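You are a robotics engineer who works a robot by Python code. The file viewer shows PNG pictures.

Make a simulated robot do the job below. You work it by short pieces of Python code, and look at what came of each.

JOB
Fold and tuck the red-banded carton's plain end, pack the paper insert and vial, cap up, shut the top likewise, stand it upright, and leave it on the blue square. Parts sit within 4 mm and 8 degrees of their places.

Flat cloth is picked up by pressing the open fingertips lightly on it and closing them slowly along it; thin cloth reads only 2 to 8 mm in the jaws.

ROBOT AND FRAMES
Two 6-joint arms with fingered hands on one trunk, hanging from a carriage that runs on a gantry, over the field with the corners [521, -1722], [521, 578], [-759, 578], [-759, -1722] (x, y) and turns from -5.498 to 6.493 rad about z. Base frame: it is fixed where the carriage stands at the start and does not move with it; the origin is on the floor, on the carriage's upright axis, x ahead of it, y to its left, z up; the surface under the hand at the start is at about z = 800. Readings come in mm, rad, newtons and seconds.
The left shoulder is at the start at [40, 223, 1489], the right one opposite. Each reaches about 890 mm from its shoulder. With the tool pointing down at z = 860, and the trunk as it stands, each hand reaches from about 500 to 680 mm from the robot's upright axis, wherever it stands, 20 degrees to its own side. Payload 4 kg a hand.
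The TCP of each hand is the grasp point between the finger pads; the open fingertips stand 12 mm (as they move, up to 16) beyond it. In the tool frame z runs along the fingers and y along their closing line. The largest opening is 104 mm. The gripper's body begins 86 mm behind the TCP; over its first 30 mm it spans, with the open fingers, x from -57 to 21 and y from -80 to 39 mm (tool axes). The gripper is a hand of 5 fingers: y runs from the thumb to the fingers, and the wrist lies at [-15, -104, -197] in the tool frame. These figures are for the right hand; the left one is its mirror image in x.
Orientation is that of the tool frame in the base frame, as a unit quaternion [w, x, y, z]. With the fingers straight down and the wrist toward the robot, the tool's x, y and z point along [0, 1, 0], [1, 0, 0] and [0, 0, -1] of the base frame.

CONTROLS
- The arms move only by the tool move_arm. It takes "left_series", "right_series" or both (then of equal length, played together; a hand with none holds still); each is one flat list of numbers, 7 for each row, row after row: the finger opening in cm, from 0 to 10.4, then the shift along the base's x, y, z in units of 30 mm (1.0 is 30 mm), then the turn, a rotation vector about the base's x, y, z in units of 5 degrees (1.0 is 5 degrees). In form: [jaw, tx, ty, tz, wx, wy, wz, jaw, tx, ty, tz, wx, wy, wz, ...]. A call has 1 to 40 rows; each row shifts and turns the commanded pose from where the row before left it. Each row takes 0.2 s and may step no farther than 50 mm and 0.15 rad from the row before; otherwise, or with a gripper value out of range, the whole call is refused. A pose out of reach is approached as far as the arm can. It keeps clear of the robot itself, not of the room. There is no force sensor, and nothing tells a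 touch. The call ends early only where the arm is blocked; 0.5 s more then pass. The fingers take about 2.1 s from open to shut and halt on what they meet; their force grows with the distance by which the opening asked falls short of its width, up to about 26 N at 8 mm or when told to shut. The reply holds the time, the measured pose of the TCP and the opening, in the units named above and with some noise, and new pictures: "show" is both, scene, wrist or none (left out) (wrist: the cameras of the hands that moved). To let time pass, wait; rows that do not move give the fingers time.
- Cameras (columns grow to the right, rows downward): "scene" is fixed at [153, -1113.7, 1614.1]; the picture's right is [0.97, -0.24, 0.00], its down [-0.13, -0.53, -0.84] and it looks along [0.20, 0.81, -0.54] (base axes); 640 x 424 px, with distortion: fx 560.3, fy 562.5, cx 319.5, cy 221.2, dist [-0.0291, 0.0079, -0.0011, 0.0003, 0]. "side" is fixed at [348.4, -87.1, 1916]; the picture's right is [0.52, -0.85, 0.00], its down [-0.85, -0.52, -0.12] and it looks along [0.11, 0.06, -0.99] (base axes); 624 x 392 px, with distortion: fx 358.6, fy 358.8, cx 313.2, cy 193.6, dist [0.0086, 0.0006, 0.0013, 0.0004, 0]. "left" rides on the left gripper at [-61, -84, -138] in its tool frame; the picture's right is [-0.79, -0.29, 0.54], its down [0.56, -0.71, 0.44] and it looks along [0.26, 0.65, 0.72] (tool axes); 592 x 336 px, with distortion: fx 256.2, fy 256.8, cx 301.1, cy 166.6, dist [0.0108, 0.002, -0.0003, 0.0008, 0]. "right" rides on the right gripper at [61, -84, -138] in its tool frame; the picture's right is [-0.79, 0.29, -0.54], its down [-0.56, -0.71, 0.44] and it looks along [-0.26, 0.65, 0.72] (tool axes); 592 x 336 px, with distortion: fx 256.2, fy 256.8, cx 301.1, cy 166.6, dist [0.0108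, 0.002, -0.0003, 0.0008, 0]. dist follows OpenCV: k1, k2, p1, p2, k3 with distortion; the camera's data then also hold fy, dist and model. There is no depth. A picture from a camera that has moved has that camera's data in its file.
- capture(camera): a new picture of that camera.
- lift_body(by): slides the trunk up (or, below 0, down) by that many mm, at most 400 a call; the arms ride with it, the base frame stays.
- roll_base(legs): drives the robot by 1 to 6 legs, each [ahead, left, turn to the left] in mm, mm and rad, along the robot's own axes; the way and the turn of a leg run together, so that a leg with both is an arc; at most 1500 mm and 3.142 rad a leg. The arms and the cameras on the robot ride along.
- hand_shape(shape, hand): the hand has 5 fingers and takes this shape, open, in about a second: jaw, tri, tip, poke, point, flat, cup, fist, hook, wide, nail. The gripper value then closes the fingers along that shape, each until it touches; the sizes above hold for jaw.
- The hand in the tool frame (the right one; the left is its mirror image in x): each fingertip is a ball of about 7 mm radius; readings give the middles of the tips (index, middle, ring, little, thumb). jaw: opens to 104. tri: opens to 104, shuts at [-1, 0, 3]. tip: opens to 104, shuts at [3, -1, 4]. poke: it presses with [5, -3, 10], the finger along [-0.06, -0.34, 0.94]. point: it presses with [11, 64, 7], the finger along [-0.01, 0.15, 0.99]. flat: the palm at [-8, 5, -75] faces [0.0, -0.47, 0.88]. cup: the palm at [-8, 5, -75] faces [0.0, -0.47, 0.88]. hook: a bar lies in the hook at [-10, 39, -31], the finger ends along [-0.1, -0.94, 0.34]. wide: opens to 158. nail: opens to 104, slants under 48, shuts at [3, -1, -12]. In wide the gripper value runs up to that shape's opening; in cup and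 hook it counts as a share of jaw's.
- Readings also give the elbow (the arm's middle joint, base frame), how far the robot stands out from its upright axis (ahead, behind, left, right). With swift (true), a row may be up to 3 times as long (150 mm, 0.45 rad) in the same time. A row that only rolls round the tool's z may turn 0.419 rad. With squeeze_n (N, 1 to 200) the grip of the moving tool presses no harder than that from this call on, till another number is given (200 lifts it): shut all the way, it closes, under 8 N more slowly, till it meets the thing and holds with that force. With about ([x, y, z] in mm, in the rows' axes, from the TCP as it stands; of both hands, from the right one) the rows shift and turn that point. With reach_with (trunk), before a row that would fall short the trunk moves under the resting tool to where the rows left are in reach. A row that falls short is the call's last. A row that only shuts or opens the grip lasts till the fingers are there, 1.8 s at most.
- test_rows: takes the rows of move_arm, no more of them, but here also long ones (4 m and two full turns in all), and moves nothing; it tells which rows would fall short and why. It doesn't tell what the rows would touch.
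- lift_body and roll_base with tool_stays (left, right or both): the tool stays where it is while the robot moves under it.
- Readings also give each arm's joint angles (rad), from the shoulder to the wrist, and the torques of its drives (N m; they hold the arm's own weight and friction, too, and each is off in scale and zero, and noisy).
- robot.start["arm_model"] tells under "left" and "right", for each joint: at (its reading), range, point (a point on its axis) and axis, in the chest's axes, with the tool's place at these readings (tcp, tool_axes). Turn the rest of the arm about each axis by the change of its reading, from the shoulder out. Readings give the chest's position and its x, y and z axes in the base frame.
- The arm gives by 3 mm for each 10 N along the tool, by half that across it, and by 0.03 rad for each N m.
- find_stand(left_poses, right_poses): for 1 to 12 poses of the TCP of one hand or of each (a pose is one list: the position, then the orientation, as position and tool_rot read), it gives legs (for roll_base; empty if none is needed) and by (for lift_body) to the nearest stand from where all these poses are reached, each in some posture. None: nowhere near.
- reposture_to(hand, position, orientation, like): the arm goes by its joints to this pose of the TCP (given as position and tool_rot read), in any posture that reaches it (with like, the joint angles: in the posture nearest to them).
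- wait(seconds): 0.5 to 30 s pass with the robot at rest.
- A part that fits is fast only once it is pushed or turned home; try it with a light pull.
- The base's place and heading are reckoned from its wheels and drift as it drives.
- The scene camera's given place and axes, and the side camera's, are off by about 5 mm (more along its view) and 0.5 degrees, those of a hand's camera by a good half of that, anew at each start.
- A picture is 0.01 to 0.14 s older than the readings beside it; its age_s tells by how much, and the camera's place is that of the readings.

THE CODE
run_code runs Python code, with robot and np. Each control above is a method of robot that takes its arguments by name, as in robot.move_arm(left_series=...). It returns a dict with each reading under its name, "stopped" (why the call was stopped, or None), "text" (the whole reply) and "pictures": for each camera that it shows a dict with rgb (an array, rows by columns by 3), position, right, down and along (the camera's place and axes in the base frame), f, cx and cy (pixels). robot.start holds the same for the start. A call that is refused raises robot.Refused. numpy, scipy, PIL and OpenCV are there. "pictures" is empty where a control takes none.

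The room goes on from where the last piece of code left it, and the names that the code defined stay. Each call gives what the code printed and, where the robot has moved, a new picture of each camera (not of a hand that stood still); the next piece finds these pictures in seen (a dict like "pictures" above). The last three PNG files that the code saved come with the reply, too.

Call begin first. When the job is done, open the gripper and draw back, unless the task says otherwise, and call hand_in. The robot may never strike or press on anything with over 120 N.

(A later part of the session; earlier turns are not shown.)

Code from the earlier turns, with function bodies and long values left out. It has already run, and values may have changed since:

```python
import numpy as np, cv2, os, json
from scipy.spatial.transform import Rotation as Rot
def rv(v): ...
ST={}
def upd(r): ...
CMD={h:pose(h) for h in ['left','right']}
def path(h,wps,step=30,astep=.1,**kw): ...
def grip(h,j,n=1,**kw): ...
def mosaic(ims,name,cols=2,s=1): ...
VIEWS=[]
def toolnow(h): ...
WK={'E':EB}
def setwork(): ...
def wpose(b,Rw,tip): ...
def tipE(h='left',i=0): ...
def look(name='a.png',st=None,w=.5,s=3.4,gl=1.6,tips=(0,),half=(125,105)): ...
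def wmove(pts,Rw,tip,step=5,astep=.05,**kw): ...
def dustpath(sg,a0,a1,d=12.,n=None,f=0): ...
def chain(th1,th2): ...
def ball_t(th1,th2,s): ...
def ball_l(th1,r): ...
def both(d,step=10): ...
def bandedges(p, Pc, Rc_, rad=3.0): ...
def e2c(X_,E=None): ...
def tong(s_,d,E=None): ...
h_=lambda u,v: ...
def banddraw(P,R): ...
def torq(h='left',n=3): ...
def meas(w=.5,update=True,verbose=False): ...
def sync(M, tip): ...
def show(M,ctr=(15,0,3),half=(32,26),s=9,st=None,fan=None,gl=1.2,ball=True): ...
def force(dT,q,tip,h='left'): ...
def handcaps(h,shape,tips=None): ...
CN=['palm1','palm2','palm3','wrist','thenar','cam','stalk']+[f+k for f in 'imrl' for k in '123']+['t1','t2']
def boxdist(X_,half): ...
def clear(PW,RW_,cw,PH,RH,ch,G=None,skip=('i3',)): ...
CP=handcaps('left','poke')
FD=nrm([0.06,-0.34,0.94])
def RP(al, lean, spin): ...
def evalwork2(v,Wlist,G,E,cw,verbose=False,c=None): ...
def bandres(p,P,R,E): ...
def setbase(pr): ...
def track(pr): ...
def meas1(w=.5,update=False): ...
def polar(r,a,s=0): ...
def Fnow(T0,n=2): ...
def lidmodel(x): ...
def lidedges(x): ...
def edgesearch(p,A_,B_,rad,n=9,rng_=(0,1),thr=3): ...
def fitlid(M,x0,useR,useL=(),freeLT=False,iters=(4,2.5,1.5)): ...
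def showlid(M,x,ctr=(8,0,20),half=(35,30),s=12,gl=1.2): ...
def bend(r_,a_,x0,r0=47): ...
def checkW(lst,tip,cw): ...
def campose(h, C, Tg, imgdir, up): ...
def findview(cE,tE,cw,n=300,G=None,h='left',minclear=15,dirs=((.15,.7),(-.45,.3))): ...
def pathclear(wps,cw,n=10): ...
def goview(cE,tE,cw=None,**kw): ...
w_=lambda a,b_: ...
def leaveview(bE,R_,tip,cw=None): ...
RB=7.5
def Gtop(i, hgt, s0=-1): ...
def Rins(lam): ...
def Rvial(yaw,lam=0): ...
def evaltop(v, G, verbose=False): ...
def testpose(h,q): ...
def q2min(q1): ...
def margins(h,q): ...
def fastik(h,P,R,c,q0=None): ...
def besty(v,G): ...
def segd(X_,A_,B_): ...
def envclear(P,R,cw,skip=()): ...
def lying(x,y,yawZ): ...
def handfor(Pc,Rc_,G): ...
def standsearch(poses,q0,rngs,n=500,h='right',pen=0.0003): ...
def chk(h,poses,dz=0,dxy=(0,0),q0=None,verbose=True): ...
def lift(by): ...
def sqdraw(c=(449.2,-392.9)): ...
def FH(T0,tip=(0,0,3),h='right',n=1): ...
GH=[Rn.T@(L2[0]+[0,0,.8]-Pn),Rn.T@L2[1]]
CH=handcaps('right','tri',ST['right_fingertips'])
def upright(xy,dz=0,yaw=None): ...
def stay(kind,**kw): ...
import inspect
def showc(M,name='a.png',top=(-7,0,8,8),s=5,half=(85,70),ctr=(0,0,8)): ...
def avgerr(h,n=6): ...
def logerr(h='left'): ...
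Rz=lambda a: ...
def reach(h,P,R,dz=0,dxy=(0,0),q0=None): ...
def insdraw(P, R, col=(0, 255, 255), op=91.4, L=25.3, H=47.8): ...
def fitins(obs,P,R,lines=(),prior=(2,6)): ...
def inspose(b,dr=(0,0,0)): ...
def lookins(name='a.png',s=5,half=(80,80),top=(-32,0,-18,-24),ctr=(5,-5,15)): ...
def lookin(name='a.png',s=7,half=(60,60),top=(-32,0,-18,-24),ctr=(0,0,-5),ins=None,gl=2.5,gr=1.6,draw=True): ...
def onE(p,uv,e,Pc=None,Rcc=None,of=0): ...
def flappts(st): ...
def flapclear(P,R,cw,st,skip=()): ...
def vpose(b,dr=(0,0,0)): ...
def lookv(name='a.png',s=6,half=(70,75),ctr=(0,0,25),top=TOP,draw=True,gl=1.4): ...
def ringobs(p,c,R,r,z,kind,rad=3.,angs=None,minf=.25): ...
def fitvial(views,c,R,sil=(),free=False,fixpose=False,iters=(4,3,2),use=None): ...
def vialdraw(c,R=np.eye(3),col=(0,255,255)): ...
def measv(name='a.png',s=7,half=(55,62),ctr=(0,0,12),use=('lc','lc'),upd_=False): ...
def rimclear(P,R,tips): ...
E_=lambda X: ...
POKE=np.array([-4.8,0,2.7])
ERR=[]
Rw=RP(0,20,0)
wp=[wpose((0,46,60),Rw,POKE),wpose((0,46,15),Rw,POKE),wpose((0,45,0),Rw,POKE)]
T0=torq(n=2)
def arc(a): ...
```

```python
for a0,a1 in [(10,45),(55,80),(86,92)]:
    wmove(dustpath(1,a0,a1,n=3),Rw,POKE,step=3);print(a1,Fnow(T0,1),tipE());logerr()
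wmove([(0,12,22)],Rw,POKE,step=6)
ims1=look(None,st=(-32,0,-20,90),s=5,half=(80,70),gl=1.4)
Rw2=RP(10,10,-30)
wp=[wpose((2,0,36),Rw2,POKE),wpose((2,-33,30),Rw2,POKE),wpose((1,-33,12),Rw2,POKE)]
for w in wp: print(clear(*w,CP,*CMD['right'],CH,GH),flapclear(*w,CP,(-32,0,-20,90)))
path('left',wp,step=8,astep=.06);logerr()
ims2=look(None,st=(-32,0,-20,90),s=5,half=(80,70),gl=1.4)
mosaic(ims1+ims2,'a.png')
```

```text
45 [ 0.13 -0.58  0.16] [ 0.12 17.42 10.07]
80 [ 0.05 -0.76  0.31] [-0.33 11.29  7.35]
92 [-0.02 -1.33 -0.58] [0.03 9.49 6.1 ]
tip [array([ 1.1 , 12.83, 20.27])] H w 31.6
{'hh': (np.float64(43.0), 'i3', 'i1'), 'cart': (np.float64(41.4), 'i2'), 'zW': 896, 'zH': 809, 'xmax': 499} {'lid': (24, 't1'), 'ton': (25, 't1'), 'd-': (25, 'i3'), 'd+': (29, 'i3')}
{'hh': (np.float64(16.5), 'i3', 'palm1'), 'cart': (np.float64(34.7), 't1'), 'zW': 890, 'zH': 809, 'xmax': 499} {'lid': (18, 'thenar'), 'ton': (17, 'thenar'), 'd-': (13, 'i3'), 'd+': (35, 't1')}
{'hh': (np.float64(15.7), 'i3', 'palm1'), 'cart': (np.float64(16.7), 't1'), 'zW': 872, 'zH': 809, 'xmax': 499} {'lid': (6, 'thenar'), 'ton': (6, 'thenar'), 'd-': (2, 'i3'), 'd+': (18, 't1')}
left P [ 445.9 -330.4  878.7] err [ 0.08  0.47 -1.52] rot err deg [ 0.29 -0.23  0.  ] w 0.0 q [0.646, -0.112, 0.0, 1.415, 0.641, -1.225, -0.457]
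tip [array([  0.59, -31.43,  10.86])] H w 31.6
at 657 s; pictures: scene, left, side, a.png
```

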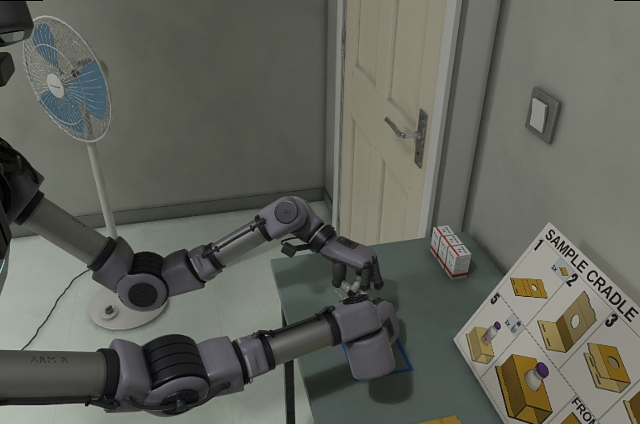

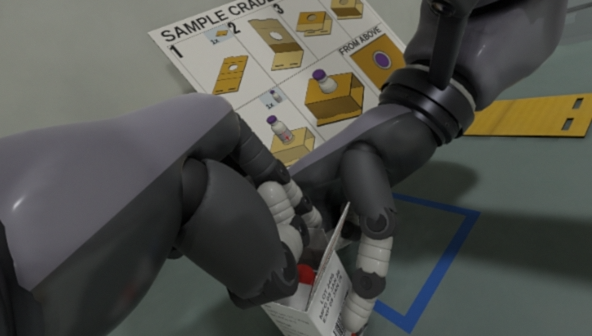

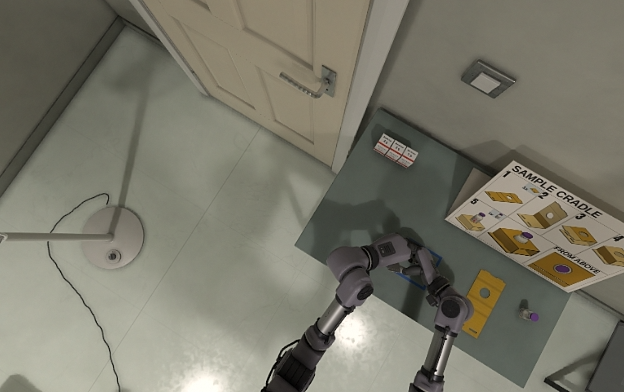

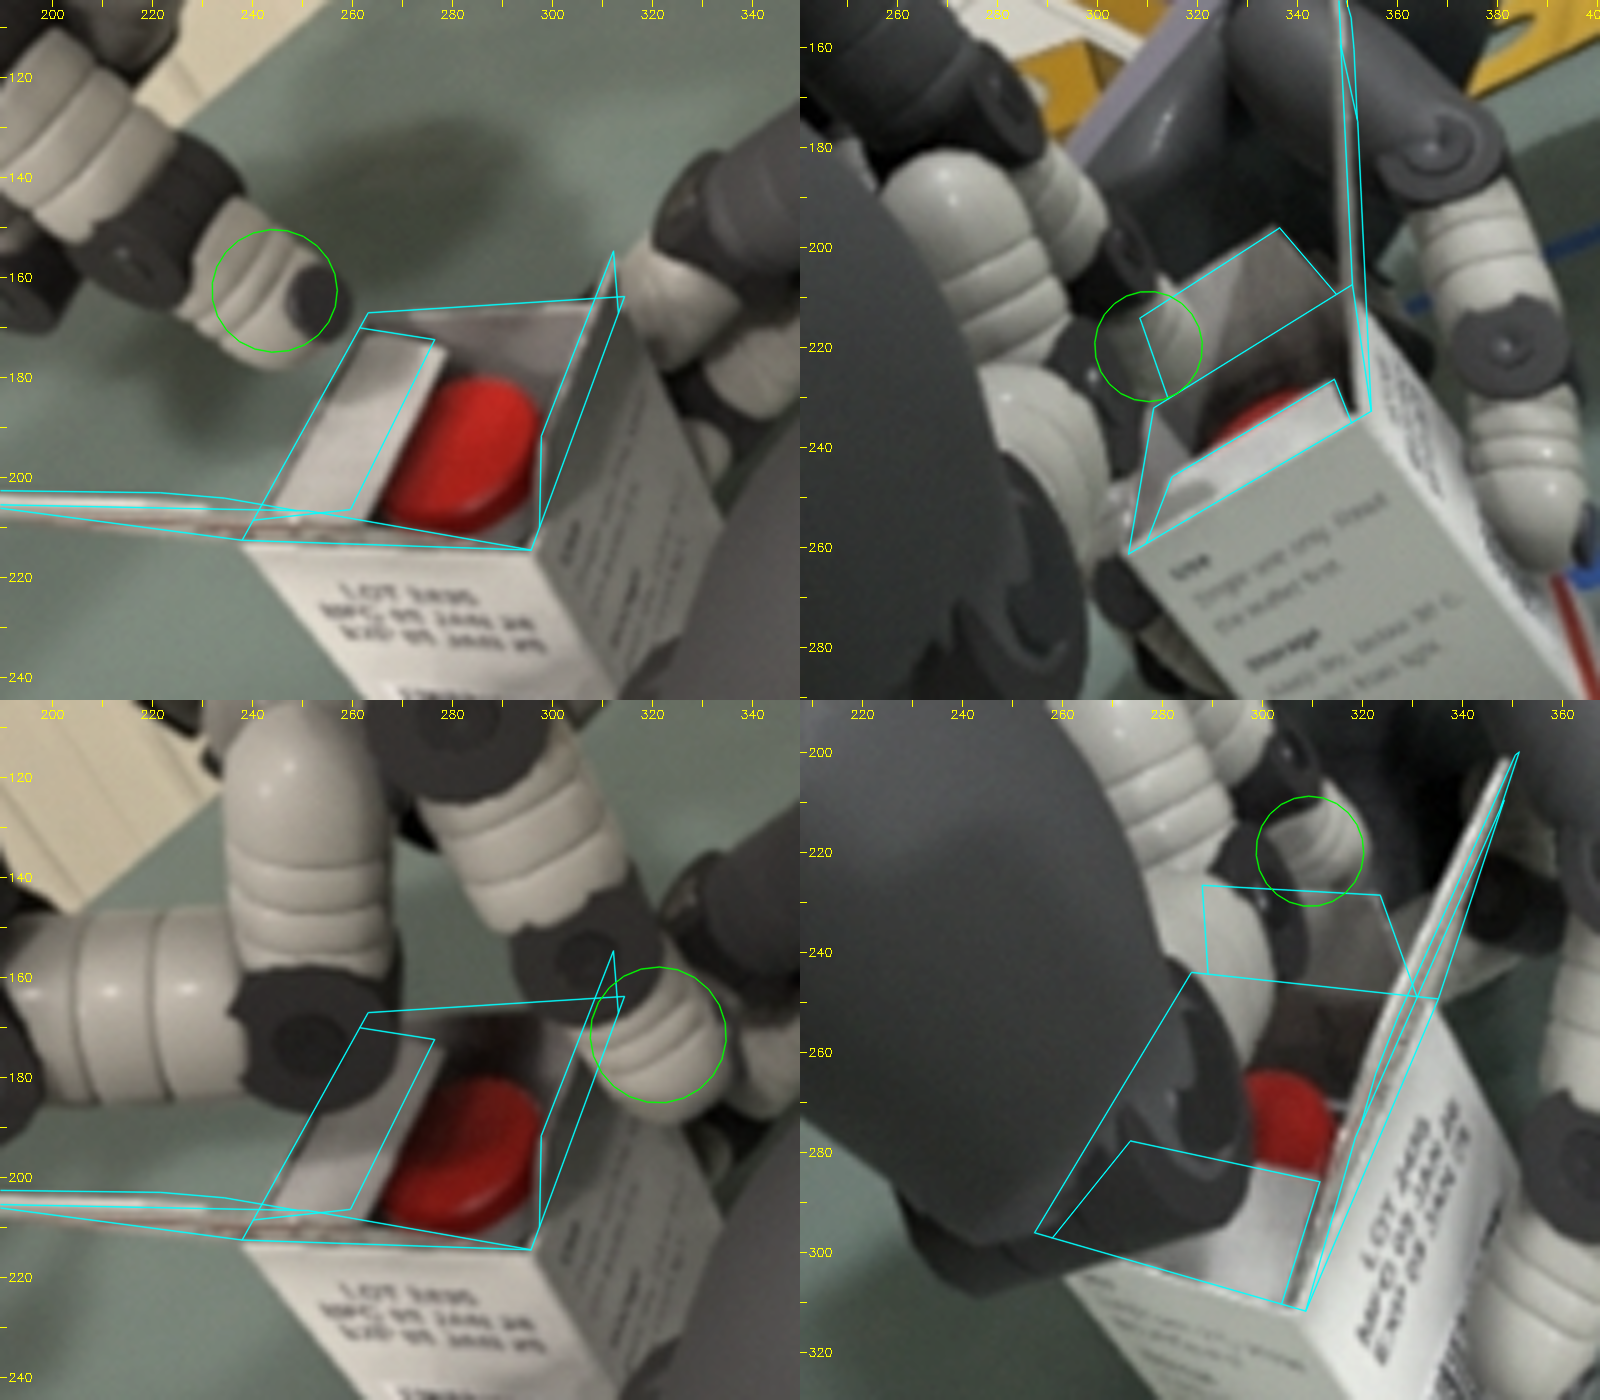

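```python
T0=torq(n=2)
for b in dustpath(-1,-15,102,f=1.5,n=5): print(flapclear(*wpose(b,Rw2,POKE),CP,(-32,0,-20,90))['lid'],end=' ')
for a0,a1 in [(-15,25),(35,65),(75,90),(95,101)]:
    wmove(dustpath(-1,a0,a1,n=3,f=1.5),Rw2,POKE,step=3);F=Fnow(T0,1);print(a1,F,tipE());logerr()
    if np.linalg.norm(F)>3:break
wmove([(2,-8,20),(2,5,45)],Rw2,POKE,step=8)
ims=look('a.png',st=(-32,0,90,90),s=5,half=(80,70),gl=1.4)
print(np.mean(ERR,0))
for R_ in [RP(10,10,-30),RP(20,25,-60),RP(0,10,-30),RP(-15,10,-30),RP(-15,20,-20),RP(0,0,0)]:
    print('--')
    L_=[(ball_t(-32,0,4)+[-8,0,25],R_),(ball_t(-32,0,4)+[-8,0,-1],R_),(ball_t(0,0,4),R_),(ball_t(45,0,5),R_),(ball_t(87,0,6),R_)]
    checkW(L_,POKE,CP)
    print(flapclear(*wpose(*L_[1],POKE),CP,(-32,0,90,90),skip=('i3',)))
```

```text
(6, 'thenar') (9, 't1') (10, 't1') (9, 't1') (6, 't1') 25 [ 0.11 -0.25 -0.31] [  0.63 -19.7   10.28]
65 [ 0.   -0.26 -0.11] [  0.23 -12.04   9.2 ]
90 [-0.61  0.53 -0.34] [ 0.32 -9.58  5.36]
101 [ 0.55  0.47 -2.94] [ 1.7  -8.06  4.06]
tip [array([ 2.8 ,  4.36, 43.01])] H w 32.1
[-0.07 -0.09 -0.59  0.15 -0.27 -0.01  0.42 -0.42 -1.59]
--
[-55.   0.  56.] [ 0.52 -0.12  0.    1.78  0.6  -1.43 -0.32] e 0.000/0.000 m 0.33 {'hh': ('53.7', 'i3', 'thenar'), 'cart': ('69.5', 'i2'), 'zW': 916, 'zH': 809, 'xmax': 499}
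[-55.   0.  30.] [ 0.49 -0.11  0.    1.75  0.62 -1.38 -0.36] e 0.000/0.000 m 0.33 {'hh': ('35.4', 'i3', 'thenar'), 'cart': ('47.3', 'i2'), 'zW': 890, 'zH': 809, 'xmax': 499}
[-26.   0.  41.] [ 0.57 -0.07  0.    1.65  0.65 -1.36 -0.36] e 0.000/0.000 m 0.50 {'hh': ('42.8', 'i3', 'thenar'), 'cart': ('47.2', 'i2'), 'zW': 901, 'zH': 809, 'xmax': 499}
[ 6.  0. 35.] [ 0.65 -0.04  0.    1.5   0.7  -1.3  -0.4 ] e 0.000/0.000 m 0.70 {'hh': ('40.4', 'i3', 'i1'), 'cart': ('40.7', 'i2'), 'zW': 895, 'zH': 809, 'xmax': 499}
[24.  0. 10.] [ 0.68 -0.02  0.    1.37  0.74 -1.22 -0.48] e 0.000/0.000 m 0.78 {'hh': ('15.7', 'i3', 'i2'), 'cart': ('16.3', 't1'), 'zW': 869, 'zH': 809, 'xmax': 499}
{'lid': (11, 'i2'), 'ton': (1, 'i2'), 'd-': (51, 'i2'), 'd+': (50, 'i2')}
--
[-55.   0.  56.] [ 0.43 -0.31  0.    1.87  0.11 -1.34  0.25] e 0.000/0.000 m -0.30 {'hh': ('53.7', 'i3', 'thenar'), 'cart': ('67.3', 'i2'), 'zW': 916, 'zH': 809, 'xmax': 499}
[-55.   0.  30.] [ 0.39 -0.3   0.    1.84  0.13 -1.27  0.23] e 0.000/0.000 m -0.29 {'hh': ('35.4', 'i3', 'thenar'), 'cart': ('43.4', 'r1'), 'zW': 890, 'zH': 809, 'xmax': 499}
[-26.   0.  41.] [ 0.47 -0.24  0.    1.75  0.17 -1.26  0.27] e 0.000/0.000 m -0.08 {'hh': ('42.8', 'i3', 'thenar'), 'cart': ('45.6', 'i2'), 'zW': 901, 'zH': 809, 'xmax': 499}
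[ 6.  0. 35.] [ 0.54 -0.19  0.    1.62  0.23 -1.2   0.28] e 0.000/0.000 m 0.13 {'hh': ('40.4', 'i3', 'i1'), 'cart': ('39.3', 'i2'), 'zW': 895, 'zH': 809, 'xmax': 499}
[24.  0. 10.] [ 0.55 -0.15  0.    1.51  0.27 -1.1   0.25] e 0.000/0.000 m 0.24 {'hh': ('15.6', 'i3', 'i2'), 'cart': ('15.8', 'i2'), 'zW': 869, 'zH': 809, 'xmax': 499}
{'lid': (8, 'i2'), 'ton': (-1, 'i2'), 'd-': (49, 'i2'), 'd+': (43, 'r1')}
--
[-55.   0.  56.] [ 0.46 -0.15  0.    1.85  0.56 -1.35 -0.47] e 0.000/0.000 m 0.19 {'hh': ('53.7', 'i3', 'thenar'), 'cart': ('70.6', 'i2'), 'zW': 916, 'zH': 809, 'xmax': 499}
[-55.   0.  30.] [ 0.42 -0.15  0.    1.82  0.58 -1.29 -0.51] e 0.000/0.000 m 0.20 {'hh': ('35.4', 'i3', 'thenar'), 'cart': ('48.8', 'i2'), 'zW': 890, 'zH': 809, 'xmax': 499}
[-26.   0.  41.] [ 0.51 -0.1   0.    1.72  0.62 -1.27 -0.5 ] e 0.000/0.000 m 0.36 {'hh': ('42.8', 'i3', 'thenar'), 'cart': ('47.5', 'i2'), 'zW': 901, 'zH': 809, 'xmax': 499}
[ 6.  0. 35.] [ 0.58 -0.06  0.    1.58  0.67 -1.21 -0.54] e 0.000/0.000 m 0.55 {'hh': ('40.4', 'i3', 'i1'), 'cart': ('38.5', 't1'), 'zW': 895, 'zH': 809, 'xmax': 499}
[24.  0. 10.] [ 0.6  -0.03  0.    1.46  0.72 -1.14 -0.61] e 0.000/0.000 m 0.65 {'hh': ('15.6', 'i3', 'i2'), 'cart': ('14.0', 't1'), 'zW': 869, 'zH': 809, 'xmax': 499}
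{'lid': (12, 'i2'), 'ton': (3, 'i2'), 'd-': (52, 'i2'), 'd+': (52, 'i2')}
--
[-55.   0.  56.] [ 0.37 -0.2   0.    1.92  0.54 -1.2  -0.73] e 0.000/0.000 m 0.01 {'hh': ('53.7', 'i3', 'thenar'), 'cart': ('71.6', 'i2'), 'zW': 916, 'zH': 809, 'xmax': 499}
[-55.   0.  30.] [ 0.33 -0.19  0.    1.89  0.57 -1.14 -0.77] e 0.000/0.000 m 0.04 {'hh': ('35.4', 'i3', 'thenar'), 'cart': ('50.5', 'i2'), 'zW': 890, 'zH': 809, 'xmax': 499}
[-26.   0.  41.] [ 0.41 -0.14  0.    1.8   0.6  -1.12 -0.75] e 0.000/0.000 m 0.21 {'hh': ('42.8', 'i3', 'thenar'), 'cart': ('45.9', 't1'), 'zW': 901, 'zH': 809, 'xmax': 499}
[ 6.  0. 35.] [ 0.48 -0.09  0.    1.67  0.66 -1.07 -0.77] e 0.000/0.000 m 0.39 {'hh': ('40.3', 'i3', 'i1'), 'cart': ('34.3', 't1'), 'zW': 895, 'zH': 809, 'xmax': 499}
[24.  0. 10.] [ 0.51 -0.06  0.    1.56  0.73 -0.99 -0.84] e 0.000/0.000 m 0.49 {'hh': ('15.6', 'i3', 'i2'), 'cart': ('10.1', 't1'), 'zW': 869, 'zH': 809, 'xmax': 499}
{'lid': (15, 'i2'), 'ton': (6, 'i2'), 'd-': (54, 'i2'), 'd+': (54, 'i2')}
--
[-55.   0.  56.] [ 0.38 -0.01  0.    1.84  0.97 -1.14 -0.86] e 0.000/0.000 m 0.57 {'hh': ('53.7', 'i3', 'thenar'), 'cart': ('67.4', 't1'), 'zW': 916, 'zH': 809, 'xmax': 499}
[-55.   0.  30.] [ 0.36 -0.01  0.    1.8   1.01 -1.1  -0.92] e 0.000/0.000 m 0.58 {'hh': ('35.4', 'i3', 'thenar'), 'cart': ('49.5', 't1'), 'zW': 890, 'zH': 809, 'xmax': 499}
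[-26.   0.  41.] [ 0.44  0.02  0.    1.71  1.04 -1.09 -0.93] e 0.000/0.000 m 0.71 {'hh': ('42.8', 'i3', 'thenar'), 'cart': ('40.5', 't1'), 'zW': 901, 'zH': 809, 'xmax': 499}
[ 6.  0. 35.] [ 0.52  0.05  0.    1.56  1.1  -1.06 -1.  ] e 0.000/0.000 m 0.84 {'hh': ('40.4', 'i3', 'i1'), 'cart': ('31.2', 't1'), 'zW': 895, 'zH': 809, 'xmax': 499}
[24.  0. 10.] [ 0.56  0.07  0.    1.42  1.17 -1.02 -1.11] e 0.000/0.000 m 0.82 {'hh': ('15.6', 'i3', 'i2'), 'cart': ('8.9', 't1'), 'zW': 869, 'zH': 809, 'xmax': 499}
{'lid': (15, 'i2'), 'ton': (6, 'i2'), 'd-': (54, 'i2'), 'd+': (52, 't1')}
--
[-55.   0.  56.] [ 0.72 -0.05  0.    1.53  0.87 -1.69 -0.81] e 0.000/0.000 m 0.32 {'hh': ('43.7', 'm1', 'cam'), 'cart': ('70.8', 'i2'), 'zW': 916, 'zH': 809, 'xmax': 499}
[-55.   0.  30.] [ 0.69 -0.05  0.    1.5   0.86 -1.65 -0.86] e 0.000/0.000 m 0.35 {'hh': ('35.5', 'i3', 'thenar'), 'cart': ('49.0', 'i2'), 'zW': 890, 'zH': 809, 'xmax': 499}
[-26.   0.  41.] [ 0.79 -0.02  0.    1.37  0.89 -1.63 -0.9 ] e 0.000/0.000 m 0.38 {'hh': ('42.8', 'i3', 'thenar'), 'cart': ('47.6', 'i2'), 'zW': 901, 'zH': 809, 'xmax': 499}
[ 6.  0. 35.] [ 0.89  0.    0.    1.16  0.91 -1.56 -0.99] e 0.000/0.000 m 0.44 {'hh': ('40.5', 'i3', 'i1'), 'cart': ('40.8', 'i2'), 'zW': 895, 'zH': 809, 'xmax': 499}
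[24.  0. 10.] [ 0.94  0.02  0.    0.97  0.92 -1.49 -1.1 ] e 0.000/0.000 m 0.52 {'hh': ('15.7', 'i3', 'i2'), 'cart': ('15.7', 'i2'), 'zW': 869, 'zH': 809, 'xmax': 511}
{'lid': (13, 'i2'), 'ton': (3, 'i2'), 'd-': (52, 'i2'), 'd+': (52, 't1')}
at 667 s; pictures: scene, left, side, a.png
```

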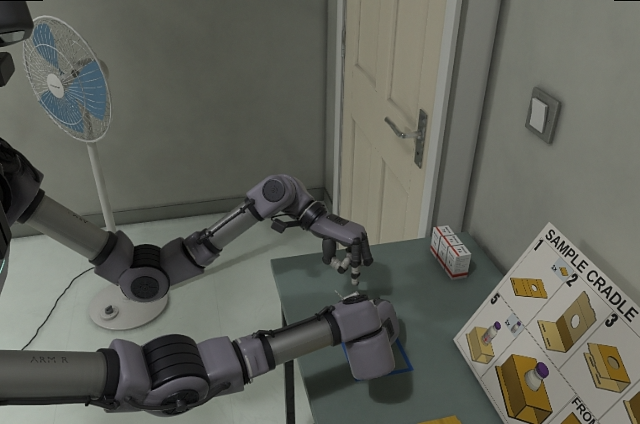

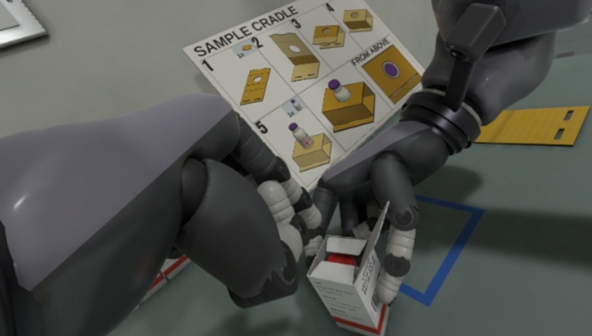

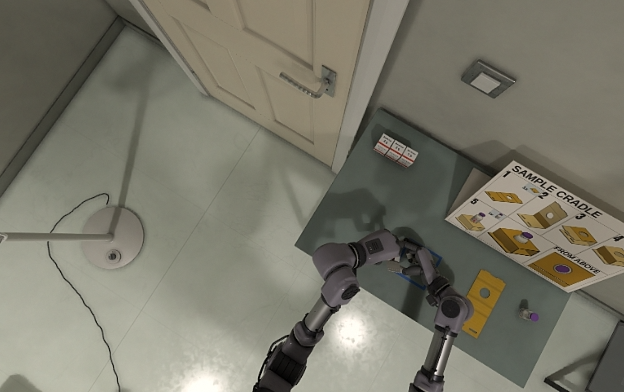

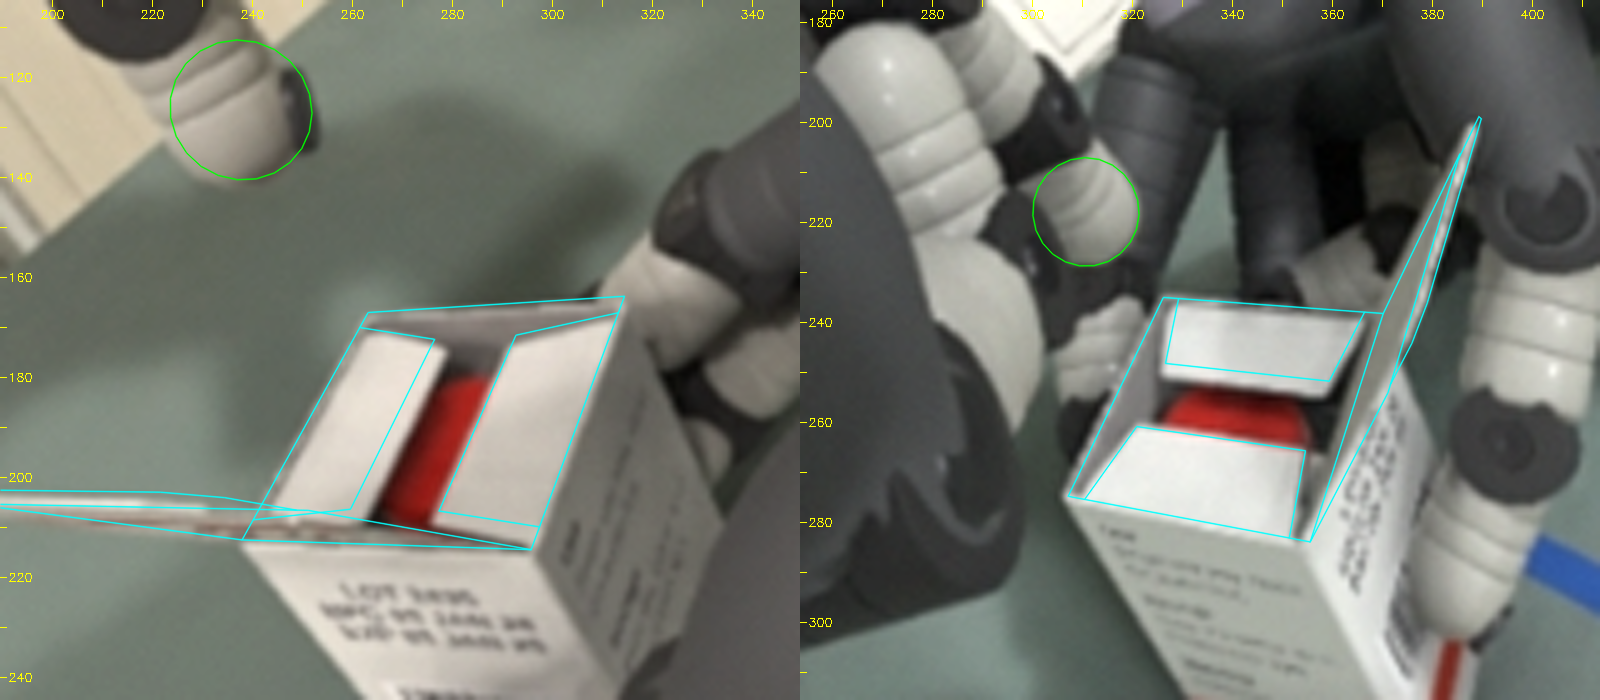

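```python
setwork();Ra=RP(-15,20,-20);Rb=RP(10,10,-30)
def slerp(A_,B_,t): return rv(Rot.from_matrix(B_@A_.T).as_rotvec()*t)@A_
wp=[wpose((-5,3,62),Rb,POKE),wpose((-57,0,60),Ra,POKE),wpose(ball_t(-32,0,4)+[-7,0,-1],Ra,POKE)]
for w in wp: print(clear(*w,CP,*CMD['right'],CH,GH)['hh'],flapclear(*w,CP,(-32,0,90,90)))
path('left',wp,step=10,astep=.06);logerr()
T0=torq(n=1)
wp=[wpose(ball_t(th,0,3),Ra,POKE) for th in (-30,-20,-10,0)]+[wpose(ball_t(th,0,3),slerp(Ra,Rb,th/50),POKE) for th in (10,20,30,40,50)]
path('left',wp,step=6,astep=.05);logerr()
ims=look('a.png',st=(50,0,90,90),s=5,half=(80,70),gl=1.4)
```

```text
(np.float64(62.4), 'i3', 'palm1') {'lid': (37, 'i3'), 'ton': (37, 'i3'), 'd-': (55, 'i3'), 'd+': (54, 'i3')}
(np.float64(57.0), 'i3', 'thenar') {'lid': (26, 'i3'), 'ton': (14, 'i3'), 'd-': (66, 'i3'), 'd+': (66, 'i3')}
(np.float64(35.1), 'i3', 'thenar') {'lid': (8, 'i3'), 'ton': (5, 'i3'), 'd-': (43, 'i3'), 'd+': (43, 'i3')}
left P [ 381.2 -319.8  898.7] err [-1.12 -0.06 -0.75] rot err deg [-0.03 -0.05  0.23] w 0.0 q [0.354, -0.009, 0.0, 1.796, 1.005, -1.096, -0.927]
left P [ 439.4 -297.1  899. ] err [-0.49  0.59 -0.54] rot err deg [ 0.04 -0.33 -0.18] w 0.0 q [0.642, -0.035, 0.0, 1.485, 0.705, -1.283, -0.419]
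tip [array([ 7.05, -0.02, 29.6 ])] H w 32.1
at 677 s; pictures: scene, left, side, a.png
```

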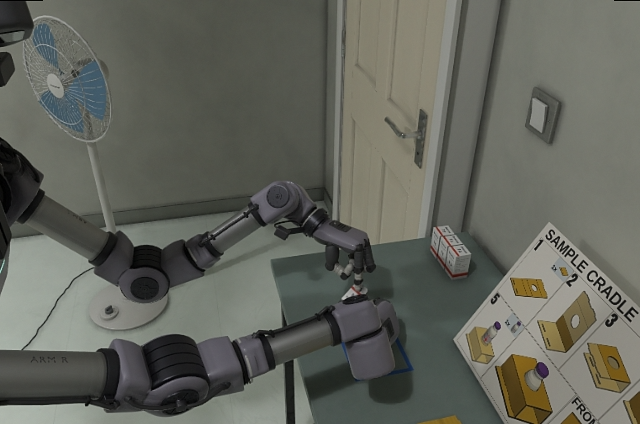

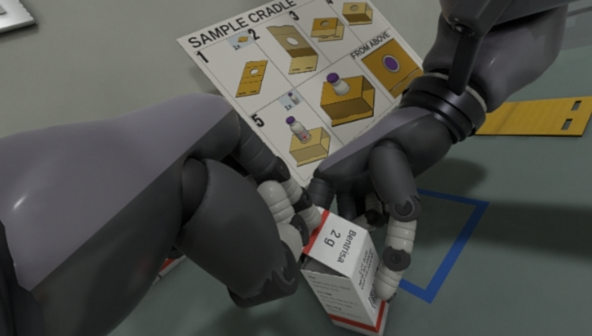

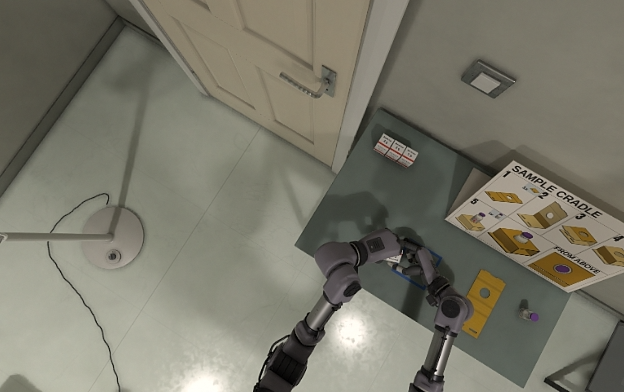

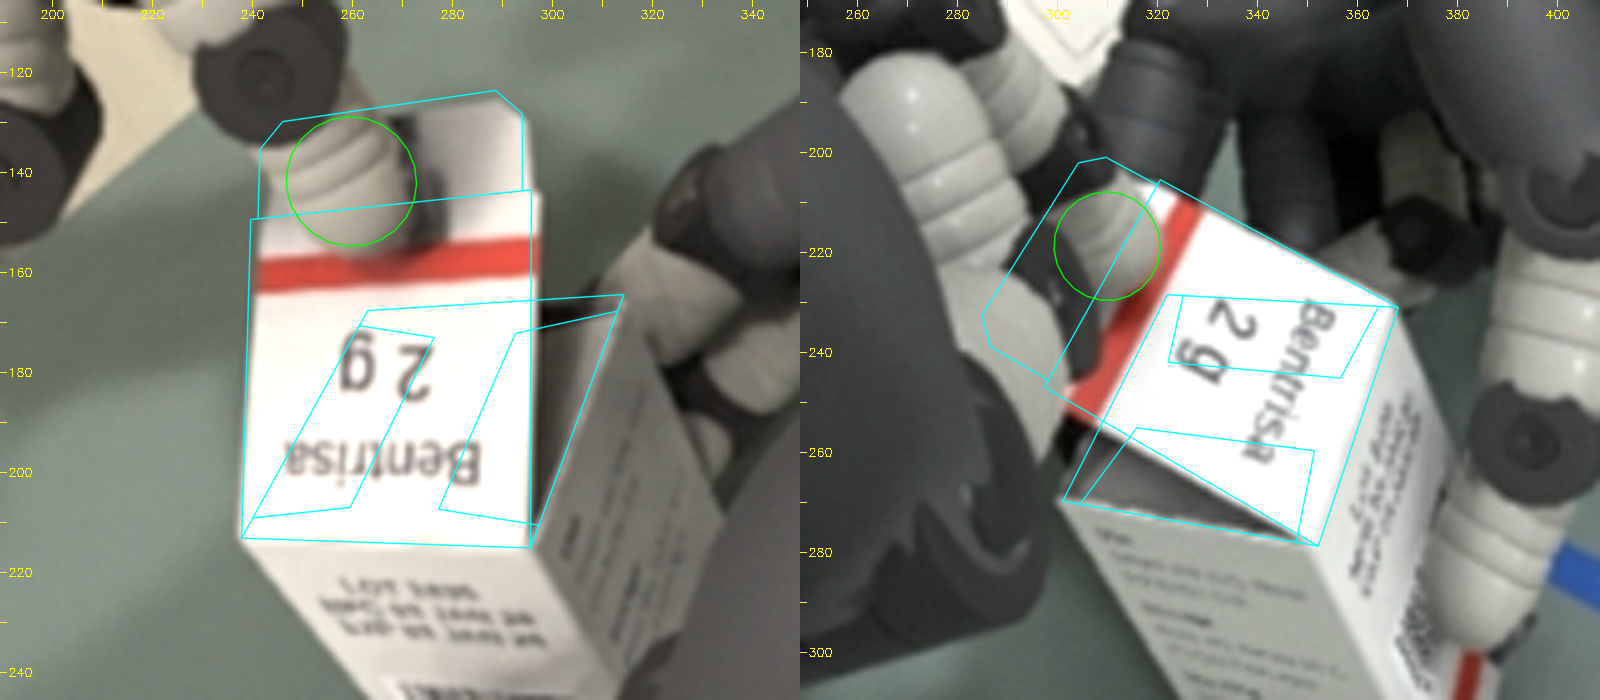

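```python
T0=torq(n=1)
wmove([ball_t(60,0,4),ball_t(70,0,5),ball_t(80,0,6.5)],Rb,POKE,step=5);print(Fnow(T0,1),tipE())
T0=torq(n=2)
for b in [(26.5,0,9.5),(27.5,0,7.5),(28.3,0,6),(28.8,0,4.8),(29,0,3.7),(29,0,2.7)]:
    wmove([b],Rb,POKE,step=3);F=Fnow(T0,1);print(b,F,tipE());logerr()
    if F[2]<-1.8:break
wmove([(31,0,14),(34,12,22)],Rb,POKE,step=6)
ims=look('a.png',st=(89,15,90,90),s=7,half=(60,50),gl=1.2)
```

```text
[ 0.53 -1.22 -1.18] [23.02  0.13 12.94]
(26.5, 0, 9.5) [-0.33  0.08  0.33] [26.54  0.49  7.09]
(27.5, 0, 7.5) [-0.19 -0.4  -0.18] [27.65 -0.16  5.08]
(28.3, 0, 6) [-0.07  0.17 -0.18] [27.74  0.03  3.77]
(28.8, 0, 4.8) [ 0.89 -0.55 -1.83] [28.21 -0.03  2.92]
tip [array([31.11, 13.1 , 21.16])] H w 31.5
at 687 s; pictures: scene, left, side, a.png
```

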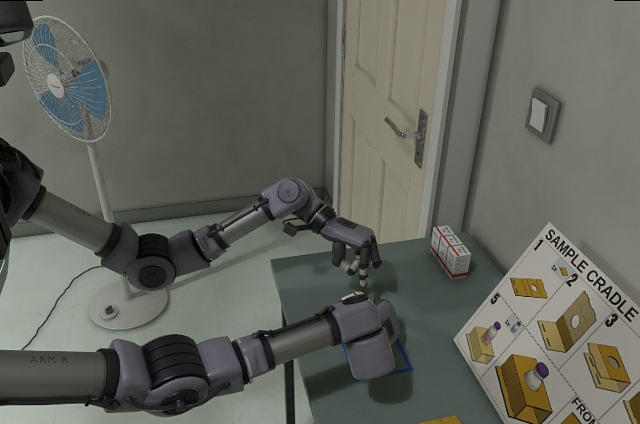

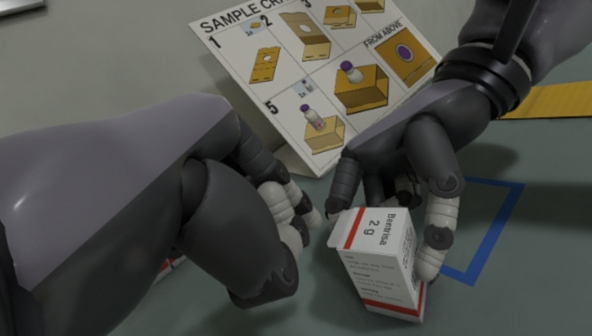

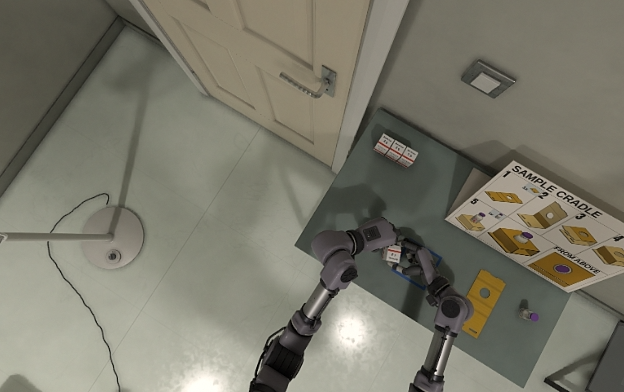

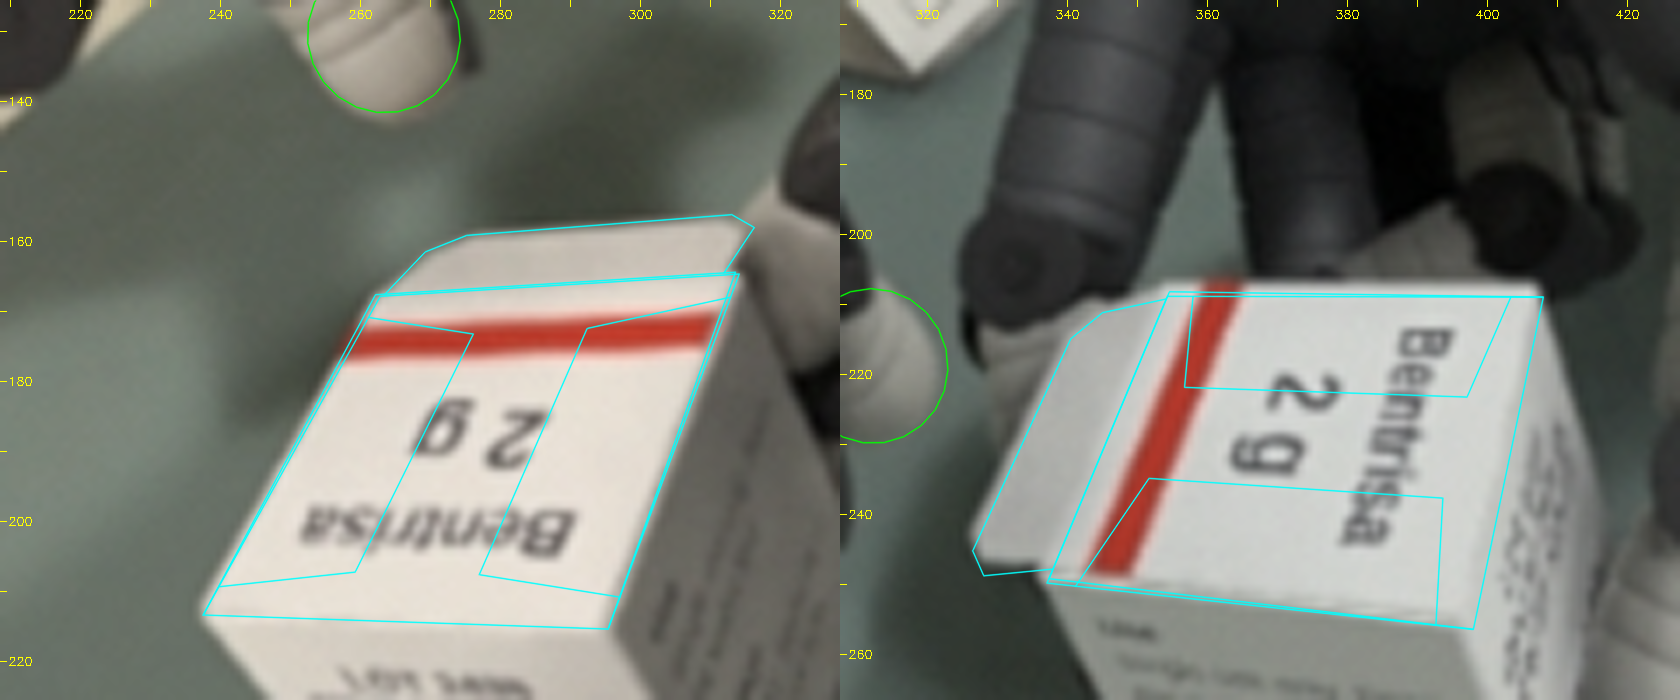

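```python
for R_ in [RP(55,30,-75),RP(55,45,-75),RP(55,30,-60),RP(45,35,-60),RP(60,20,-75)]:
    print('--')
    L_=[((48,12,0),R_),((42,12,-10),R_),((34,12,-10),R_),(polar(52,90,10),R_),(polar(52,58,8),R_),(polar(56,51,3),R_),(polar(40.5,51,3),R_)]
    checkW(L_,POKE,CP)
print([WK['R'].T@(toolnow('right')[0]+toolnow('right')[1]@np.array(t)-WK['P']) for t in ST['right_fingertips']])
```

```text
--
[48 12  0] [ 0.93 -0.07  0.    0.96  0.3  -1.48  0.79] e 0.000/0.000 m 0.53 {'hh': ('17.5', 'i3', 'i2'), 'cart': ('27.0', 't1'), 'zW': 854, 'zH': 809, 'xmax': 522}
[ 42  12 -10] [ 0.9  -0.07  0.    0.99  0.3  -1.48  0.79] e 0.000/0.000 m 0.53 {'hh': ('9.8', 'i3', 'i2'), 'cart': ('15.8', 't1'), 'zW': 844, 'zH': 809, 'xmax': 516}
[ 34  12 -10] [ 0.87 -0.08  0.    1.05  0.29 -1.5   0.8 ] e 0.000/0.000 m 0.50 {'hh': ('7.7', 'i3', 'i3'), 'cart': ('12.3', 't1'), 'zW': 844, 'zH': 809, 'xmax': 508}
[33. 10.  0.] [ 0.88 -0.09  0.    1.07  0.29 -1.53  0.81] e 0.000/0.000 m 0.48 {'hh': ('12.8', 'i3', 'i2'), 'cart': ('17.3', 'i2'), 'zW': 854, 'zH': 809, 'xmax': 508}
[25.  8. 28.] [ 0.88 -0.1   0.    1.15  0.27 -1.61  0.84] e 0.000/0.000 m 0.40 {'hh': ('31.8', 'i3', 'i1'), 'cart': ('30.2', 'i2'), 'zW': 881, 'zH': 809, 'xmax': 502}
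[25.  3. 35.] [ 0.9  -0.11  0.    1.15  0.27 -1.62  0.85] e 0.000/0.000 m 0.39 {'hh': ('34.4', 'i3', 'i1'), 'cart': ('37.1', 'i2'), 'zW': 889, 'zH': 809, 'xmax': 503}
[13.  3. 25.] [ 0.85 -0.12  0.    1.21  0.25 -1.63  0.85] e 0.000/0.000 m 0.38 {'hh': ('33.0', 'i3', 'i1'), 'cart': ('24.7', 'i2'), 'zW': 879, 'zH': 809, 'xmax': 499}
--
[48 12  0] [ 0.78 -0.06  0.    1.19  0.33 -1.41  1.02] e 0.000/0.000 m 0.59 {'hh': ('17.5', 'i3', 'i2'), 'cart': ('23.6', 't1'), 'zW': 845, 'zH': 809, 'xmax': 505}
[ 42  12 -10] [ 0.76 -0.07  0.    1.21  0.32 -1.4   1.01] e 0.000/0.000 m 0.60 {'hh': ('9.9', 'i3', 'i2'), 'cart': ('12.8', 't1'), 'zW': 835, 'zH': 809, 'xmax': 499}
[ 34  12 -10] [ 0.73 -0.08  0.    1.25  0.31 -1.42  1.02] e 0.000/0.000 m 0.58 {'hh': ('7.7', 'i3', 'i3'), 'cart': ('10.2', 't1'), 'zW': 835, 'zH': 809, 'xmax': 499}
[33. 10.  0.] [ 0.74 -0.08  0.    1.27  0.31 -1.45  1.03] e 0.000/0.000 m 0.56 {'hh': ('12.8', 'i3', 'i2'), 'cart': ('15.4', 'i2'), 'zW': 845, 'zH': 809, 'xmax': 499}
[25.  8. 28.] [ 0.75 -0.1   0.    1.35  0.29 -1.53  1.06] e 0.000/0.000 m 0.48 {'hh': ('31.8', 'i3', 'i1'), 'cart': ('28.5', 'i2'), 'zW': 873, 'zH': 809, 'xmax': 499}
[25.  3. 35.] [ 0.76 -0.11  0.    1.35  0.28 -1.54  1.07] e 0.000/0.000 m 0.47 {'hh': ('34.4', 'i3', 'i1'), 'cart': ('35.4', 'i2'), 'zW': 881, 'zH': 809, 'xmax': 499}
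[13.  3. 25.] [ 0.72 -0.12  0.    1.39  0.27 -1.54  1.07] e 0.000/0.000 m 0.47 {'hh': ('33.0', 'i3', 'i1'), 'cart': ('23.4', 'i2'), 'zW': 871, 'zH': 809, 'xmax': 499}
--
[48 12  0] [ 0.86 -0.    0.    1.05  0.54 -1.38  0.59] e 0.000/0.000 m 0.63 {'hh': ('17.5', 'i3', 'i2'), 'cart': ('25.0', 't1'), 'zW': 847, 'zH': 809, 'xmax': 521}
[ 42  12 -10] [ 0.83 -0.01  0.    1.07  0.54 -1.37  0.59] e 0.000/0.000 m 0.63 {'hh': ('9.8', 'i3', 'i2'), 'cart': ('15.0', 't1'), 'zW': 837, 'zH': 809, 'xmax': 515}
[ 34  12 -10] [ 0.8  -0.01  0.    1.13  0.53 -1.39  0.6 ] e 0.000/0.000 m 0.61 {'hh': ('7.7', 'i3', 'i3'), 'cart': ('11.7', 't1'), 'zW': 837, 'zH': 809, 'xmax': 508}
[33. 10.  0.] [ 0.81 -0.02  0.    1.15  0.52 -1.42  0.62] e 0.000/0.000 m 0.59 {'hh': ('12.8', 'i3', 'i2'), 'cart': ('17.3', 'i2'), 'zW': 847, 'zH': 809, 'xmax': 508}
[25.  8. 28.] [ 0.81 -0.03  0.    1.24  0.51 -1.49  0.67] e 0.000/0.000 m 0.52 {'hh': ('31.8', 'i3', 'i1'), 'cart': ('30.3', 'i2'), 'zW': 874, 'zH': 809, 'xmax': 501}
[25.  3. 35.] [ 0.82 -0.04  0.    1.24  0.5  -1.5   0.68] e 0.000/0.000 m 0.51 {'hh': ('34.5', 'i3', 'i1'), 'cart': ('37.2', 'i2'), 'zW': 882, 'zH': 809, 'xmax': 502}
[13.  3. 25.] [ 0.77 -0.05  0.    1.3   0.49 -1.51  0.68] e 0.000/0.000 m 0.50 {'hh': ('33.1', 'i3', 'i1'), 'cart': ('24.8', 'i2'), 'zW': 872, 'zH': 809, 'xmax': 499}
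--
[48 12  0] [ 0.71 -0.02  0.    1.26  0.49 -1.25  0.59] e 0.000/0.000 m 0.76 {'hh': ('17.5', 'i3', 'i2'), 'cart': ('19.8', 't1'), 'zW': 847, 'zH': 809, 'xmax': 509}
[ 42  12 -10] [ 0.69 -0.03  0.    1.28  0.49 -1.24  0.58] e 0.000/0.000 m 0.77 {'hh': ('9.8', 'i3', 'i2'), 'cart': ('10.7', 't1'), 'zW': 837, 'zH': 809, 'xmax': 504}
[ 34  12 -10] [ 0.66 -0.04  0.    1.32  0.48 -1.25  0.59] e 0.000/0.000 m 0.72 {'hh': ('7.7', 'i3', 'i3'), 'cart': ('9.0', 't1'), 'zW': 837, 'zH': 809, 'xmax': 499}
[33. 10.  0.] [ 0.67 -0.04  0.    1.34  0.47 -1.27  0.61] e 0.000/0.000 m 0.71 {'hh': ('12.8', 'i3', 'i2'), 'cart': ('15.2', 't1'), 'zW': 847, 'zH': 809, 'xmax': 499}
[25.  8. 28.] [ 0.68 -0.06  0.    1.42  0.44 -1.35  0.65] e 0.000/0.000 m 0.66 {'hh': ('31.8', 'i3', 'i1'), 'cart': ('30.6', 'i2'), 'zW': 875, 'zH': 809, 'xmax': 499}
[25.  3. 35.] [ 0.69 -0.07  0.    1.42  0.43 -1.36  0.66] e 0.000/0.000 m 0.65 {'hh': ('34.5', 'i3', 'i1'), 'cart': ('37.6', 'i2'), 'zW': 883, 'zH': 809, 'xmax': 499}
[13.  3. 25.] [ 0.64 -0.08  0.    1.46  0.42 -1.36  0.66] e 0.000/0.000 m 0.56 {'hh': ('33.1', 'i3', 'i1'), 'cart': ('25.7', 'i2'), 'zW': 873, 'zH': 809, 'xmax': 499}
--
[48 12  0] [ 1.17 -0.07  0.    0.53  0.32 -1.45  0.63] e 0.000/0.000 m 0.23 {'hh': ('17.5', 'i3', 'i2'), 'cart': ('31.0', 't1'), 'zW': 853, 'zH': 809, 'xmax': 535}
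[ 42  12 -10] [ 1.12 -0.07  0.    0.6   0.31 -1.47  0.64] e 0.000/0.000 m 0.30 {'hh': ('9.8', 'i3', 'i2'), 'cart': ('19.7', 't1'), 'zW': 843, 'zH': 809, 'xmax': 529}
[ 34  12 -10] [ 1.06 -0.08  0.    0.71  0.3  -1.52  0.66] e 0.000/0.000 m 0.41 {'hh': ('7.6', 'i3', 'i3'), 'cart': ('15.2', 't1'), 'zW': 843, 'zH': 809, 'xmax': 522}
[33. 10.  0.] [ 1.07 -0.08  0.    0.74  0.3  -1.55  0.67] e 0.000/0.000 m 0.44 {'hh': ('12.8', 'i3', 'i2'), 'cart': ('18.5', 'i2'), 'zW': 853, 'zH': 809, 'xmax': 522}
[25.  8. 28.] [ 1.05 -0.09  0.    0.86  0.29 -1.65  0.71] e 0.000/0.000 m 0.36 {'hh': ('31.8', 'i3', 'i1'), 'cart': ('30.5', 'i2'), 'zW': 881, 'zH': 809, 'xmax': 515}
[25.  3. 35.] [ 1.06 -0.1   0.    0.85  0.29 -1.65  0.72] e 0.000/0.000 m 0.35 {'hh': ('34.4', 'i3', 'i1'), 'cart': ('37.2', 'i2'), 'zW': 889, 'zH': 809, 'xmax': 516}
[13.  3. 25.] [ 1.   -0.11  0.    0.94  0.27 -1.68  0.73] e 0.000/0.000 m 0.32 {'hh': ('33.1', 'i3', 'i1'), 'cart': ('24.4', 'i2'), 'zW': 879, 'zH': 809, 'xmax': 505}
[array([ 23.77,   3.99, -30.31]), array([ 24.37,  -6.52, -44.07]), array([ -2.32, -73.14, -18.83]), array([ -5.18, -85.23, -30.23]), array([-23.46,  -0.81, -36.46])]
at 687 s; pictures: none, as the robot has not moved
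```

```python
Rh=RP(55,30,-75)
for b,st in [((42,10,-10),(89,15)),((34,10,-10),(89,15)),(polar(52,80,8),(70,15)),(polar(52,58,6),(47,15)),(polar(48,51,2),(35,60)),(polar(40.5,51,2),(33,102))]:
    print(flapclear(*wpose(b,Rh,POKE),CP,(*st,90,90),skip=('i3',)))
wp=[wpose((48,14,22),slerp(Rb,Rh,.4),POKE),wpose((50,12,10),Rh,POKE),wpose((46,11,-4),Rh,POKE),wpose((41,10,-8.5),Rh,POKE)]
path('left',wp,step=8,astep=.07);logerr()
ims=look('a.png',st=(89,15,90,90),s=6,half=(70,60),gl=1.3)
```

```text
{'lid': (14, 't1'), 'ton': (13, 'i2'), 'd-': (31, 't1'), 'd+': (16, 't1')}
{'lid': (11, 't1'), 'ton': (6, 'i2'), 'd-': (28, 't1'), 'd+': (12, 't1')}
{'lid': (17, 't1'), 'ton': (6, 'i2'), 'd-': (30, 'i2'), 'd+': (22, 'i2')}
{'lid': (19, 'i2'), 'ton': (8, 'i2'), 'd-': (36, 'i2'), 'd+': (31, 'i2')}
{'lid': (18, 'i2'), 'ton': (7, 'i2'), 'd-': (34, 'i2'), 'd+': (31, 'i2')}
{'lid': (12, 'i2'), 'ton': (7, 'i2'), 'd-': (28, 'i2'), 'd+': (25, 'i2')}
left P [ 463.9 -276.   856.5] err [ 0.65  0.2  -1.07] rot err deg [ 0.19  0.07 -0.1 ] w 0.0 q [0.908, -0.079, 0.0, 0.983, 0.293, -1.473, 0.789]
tip [array([40.3 ,  9.16, -7.59])] H w 32.7
at 692 s; pictures: scene, left, side, a.png
```

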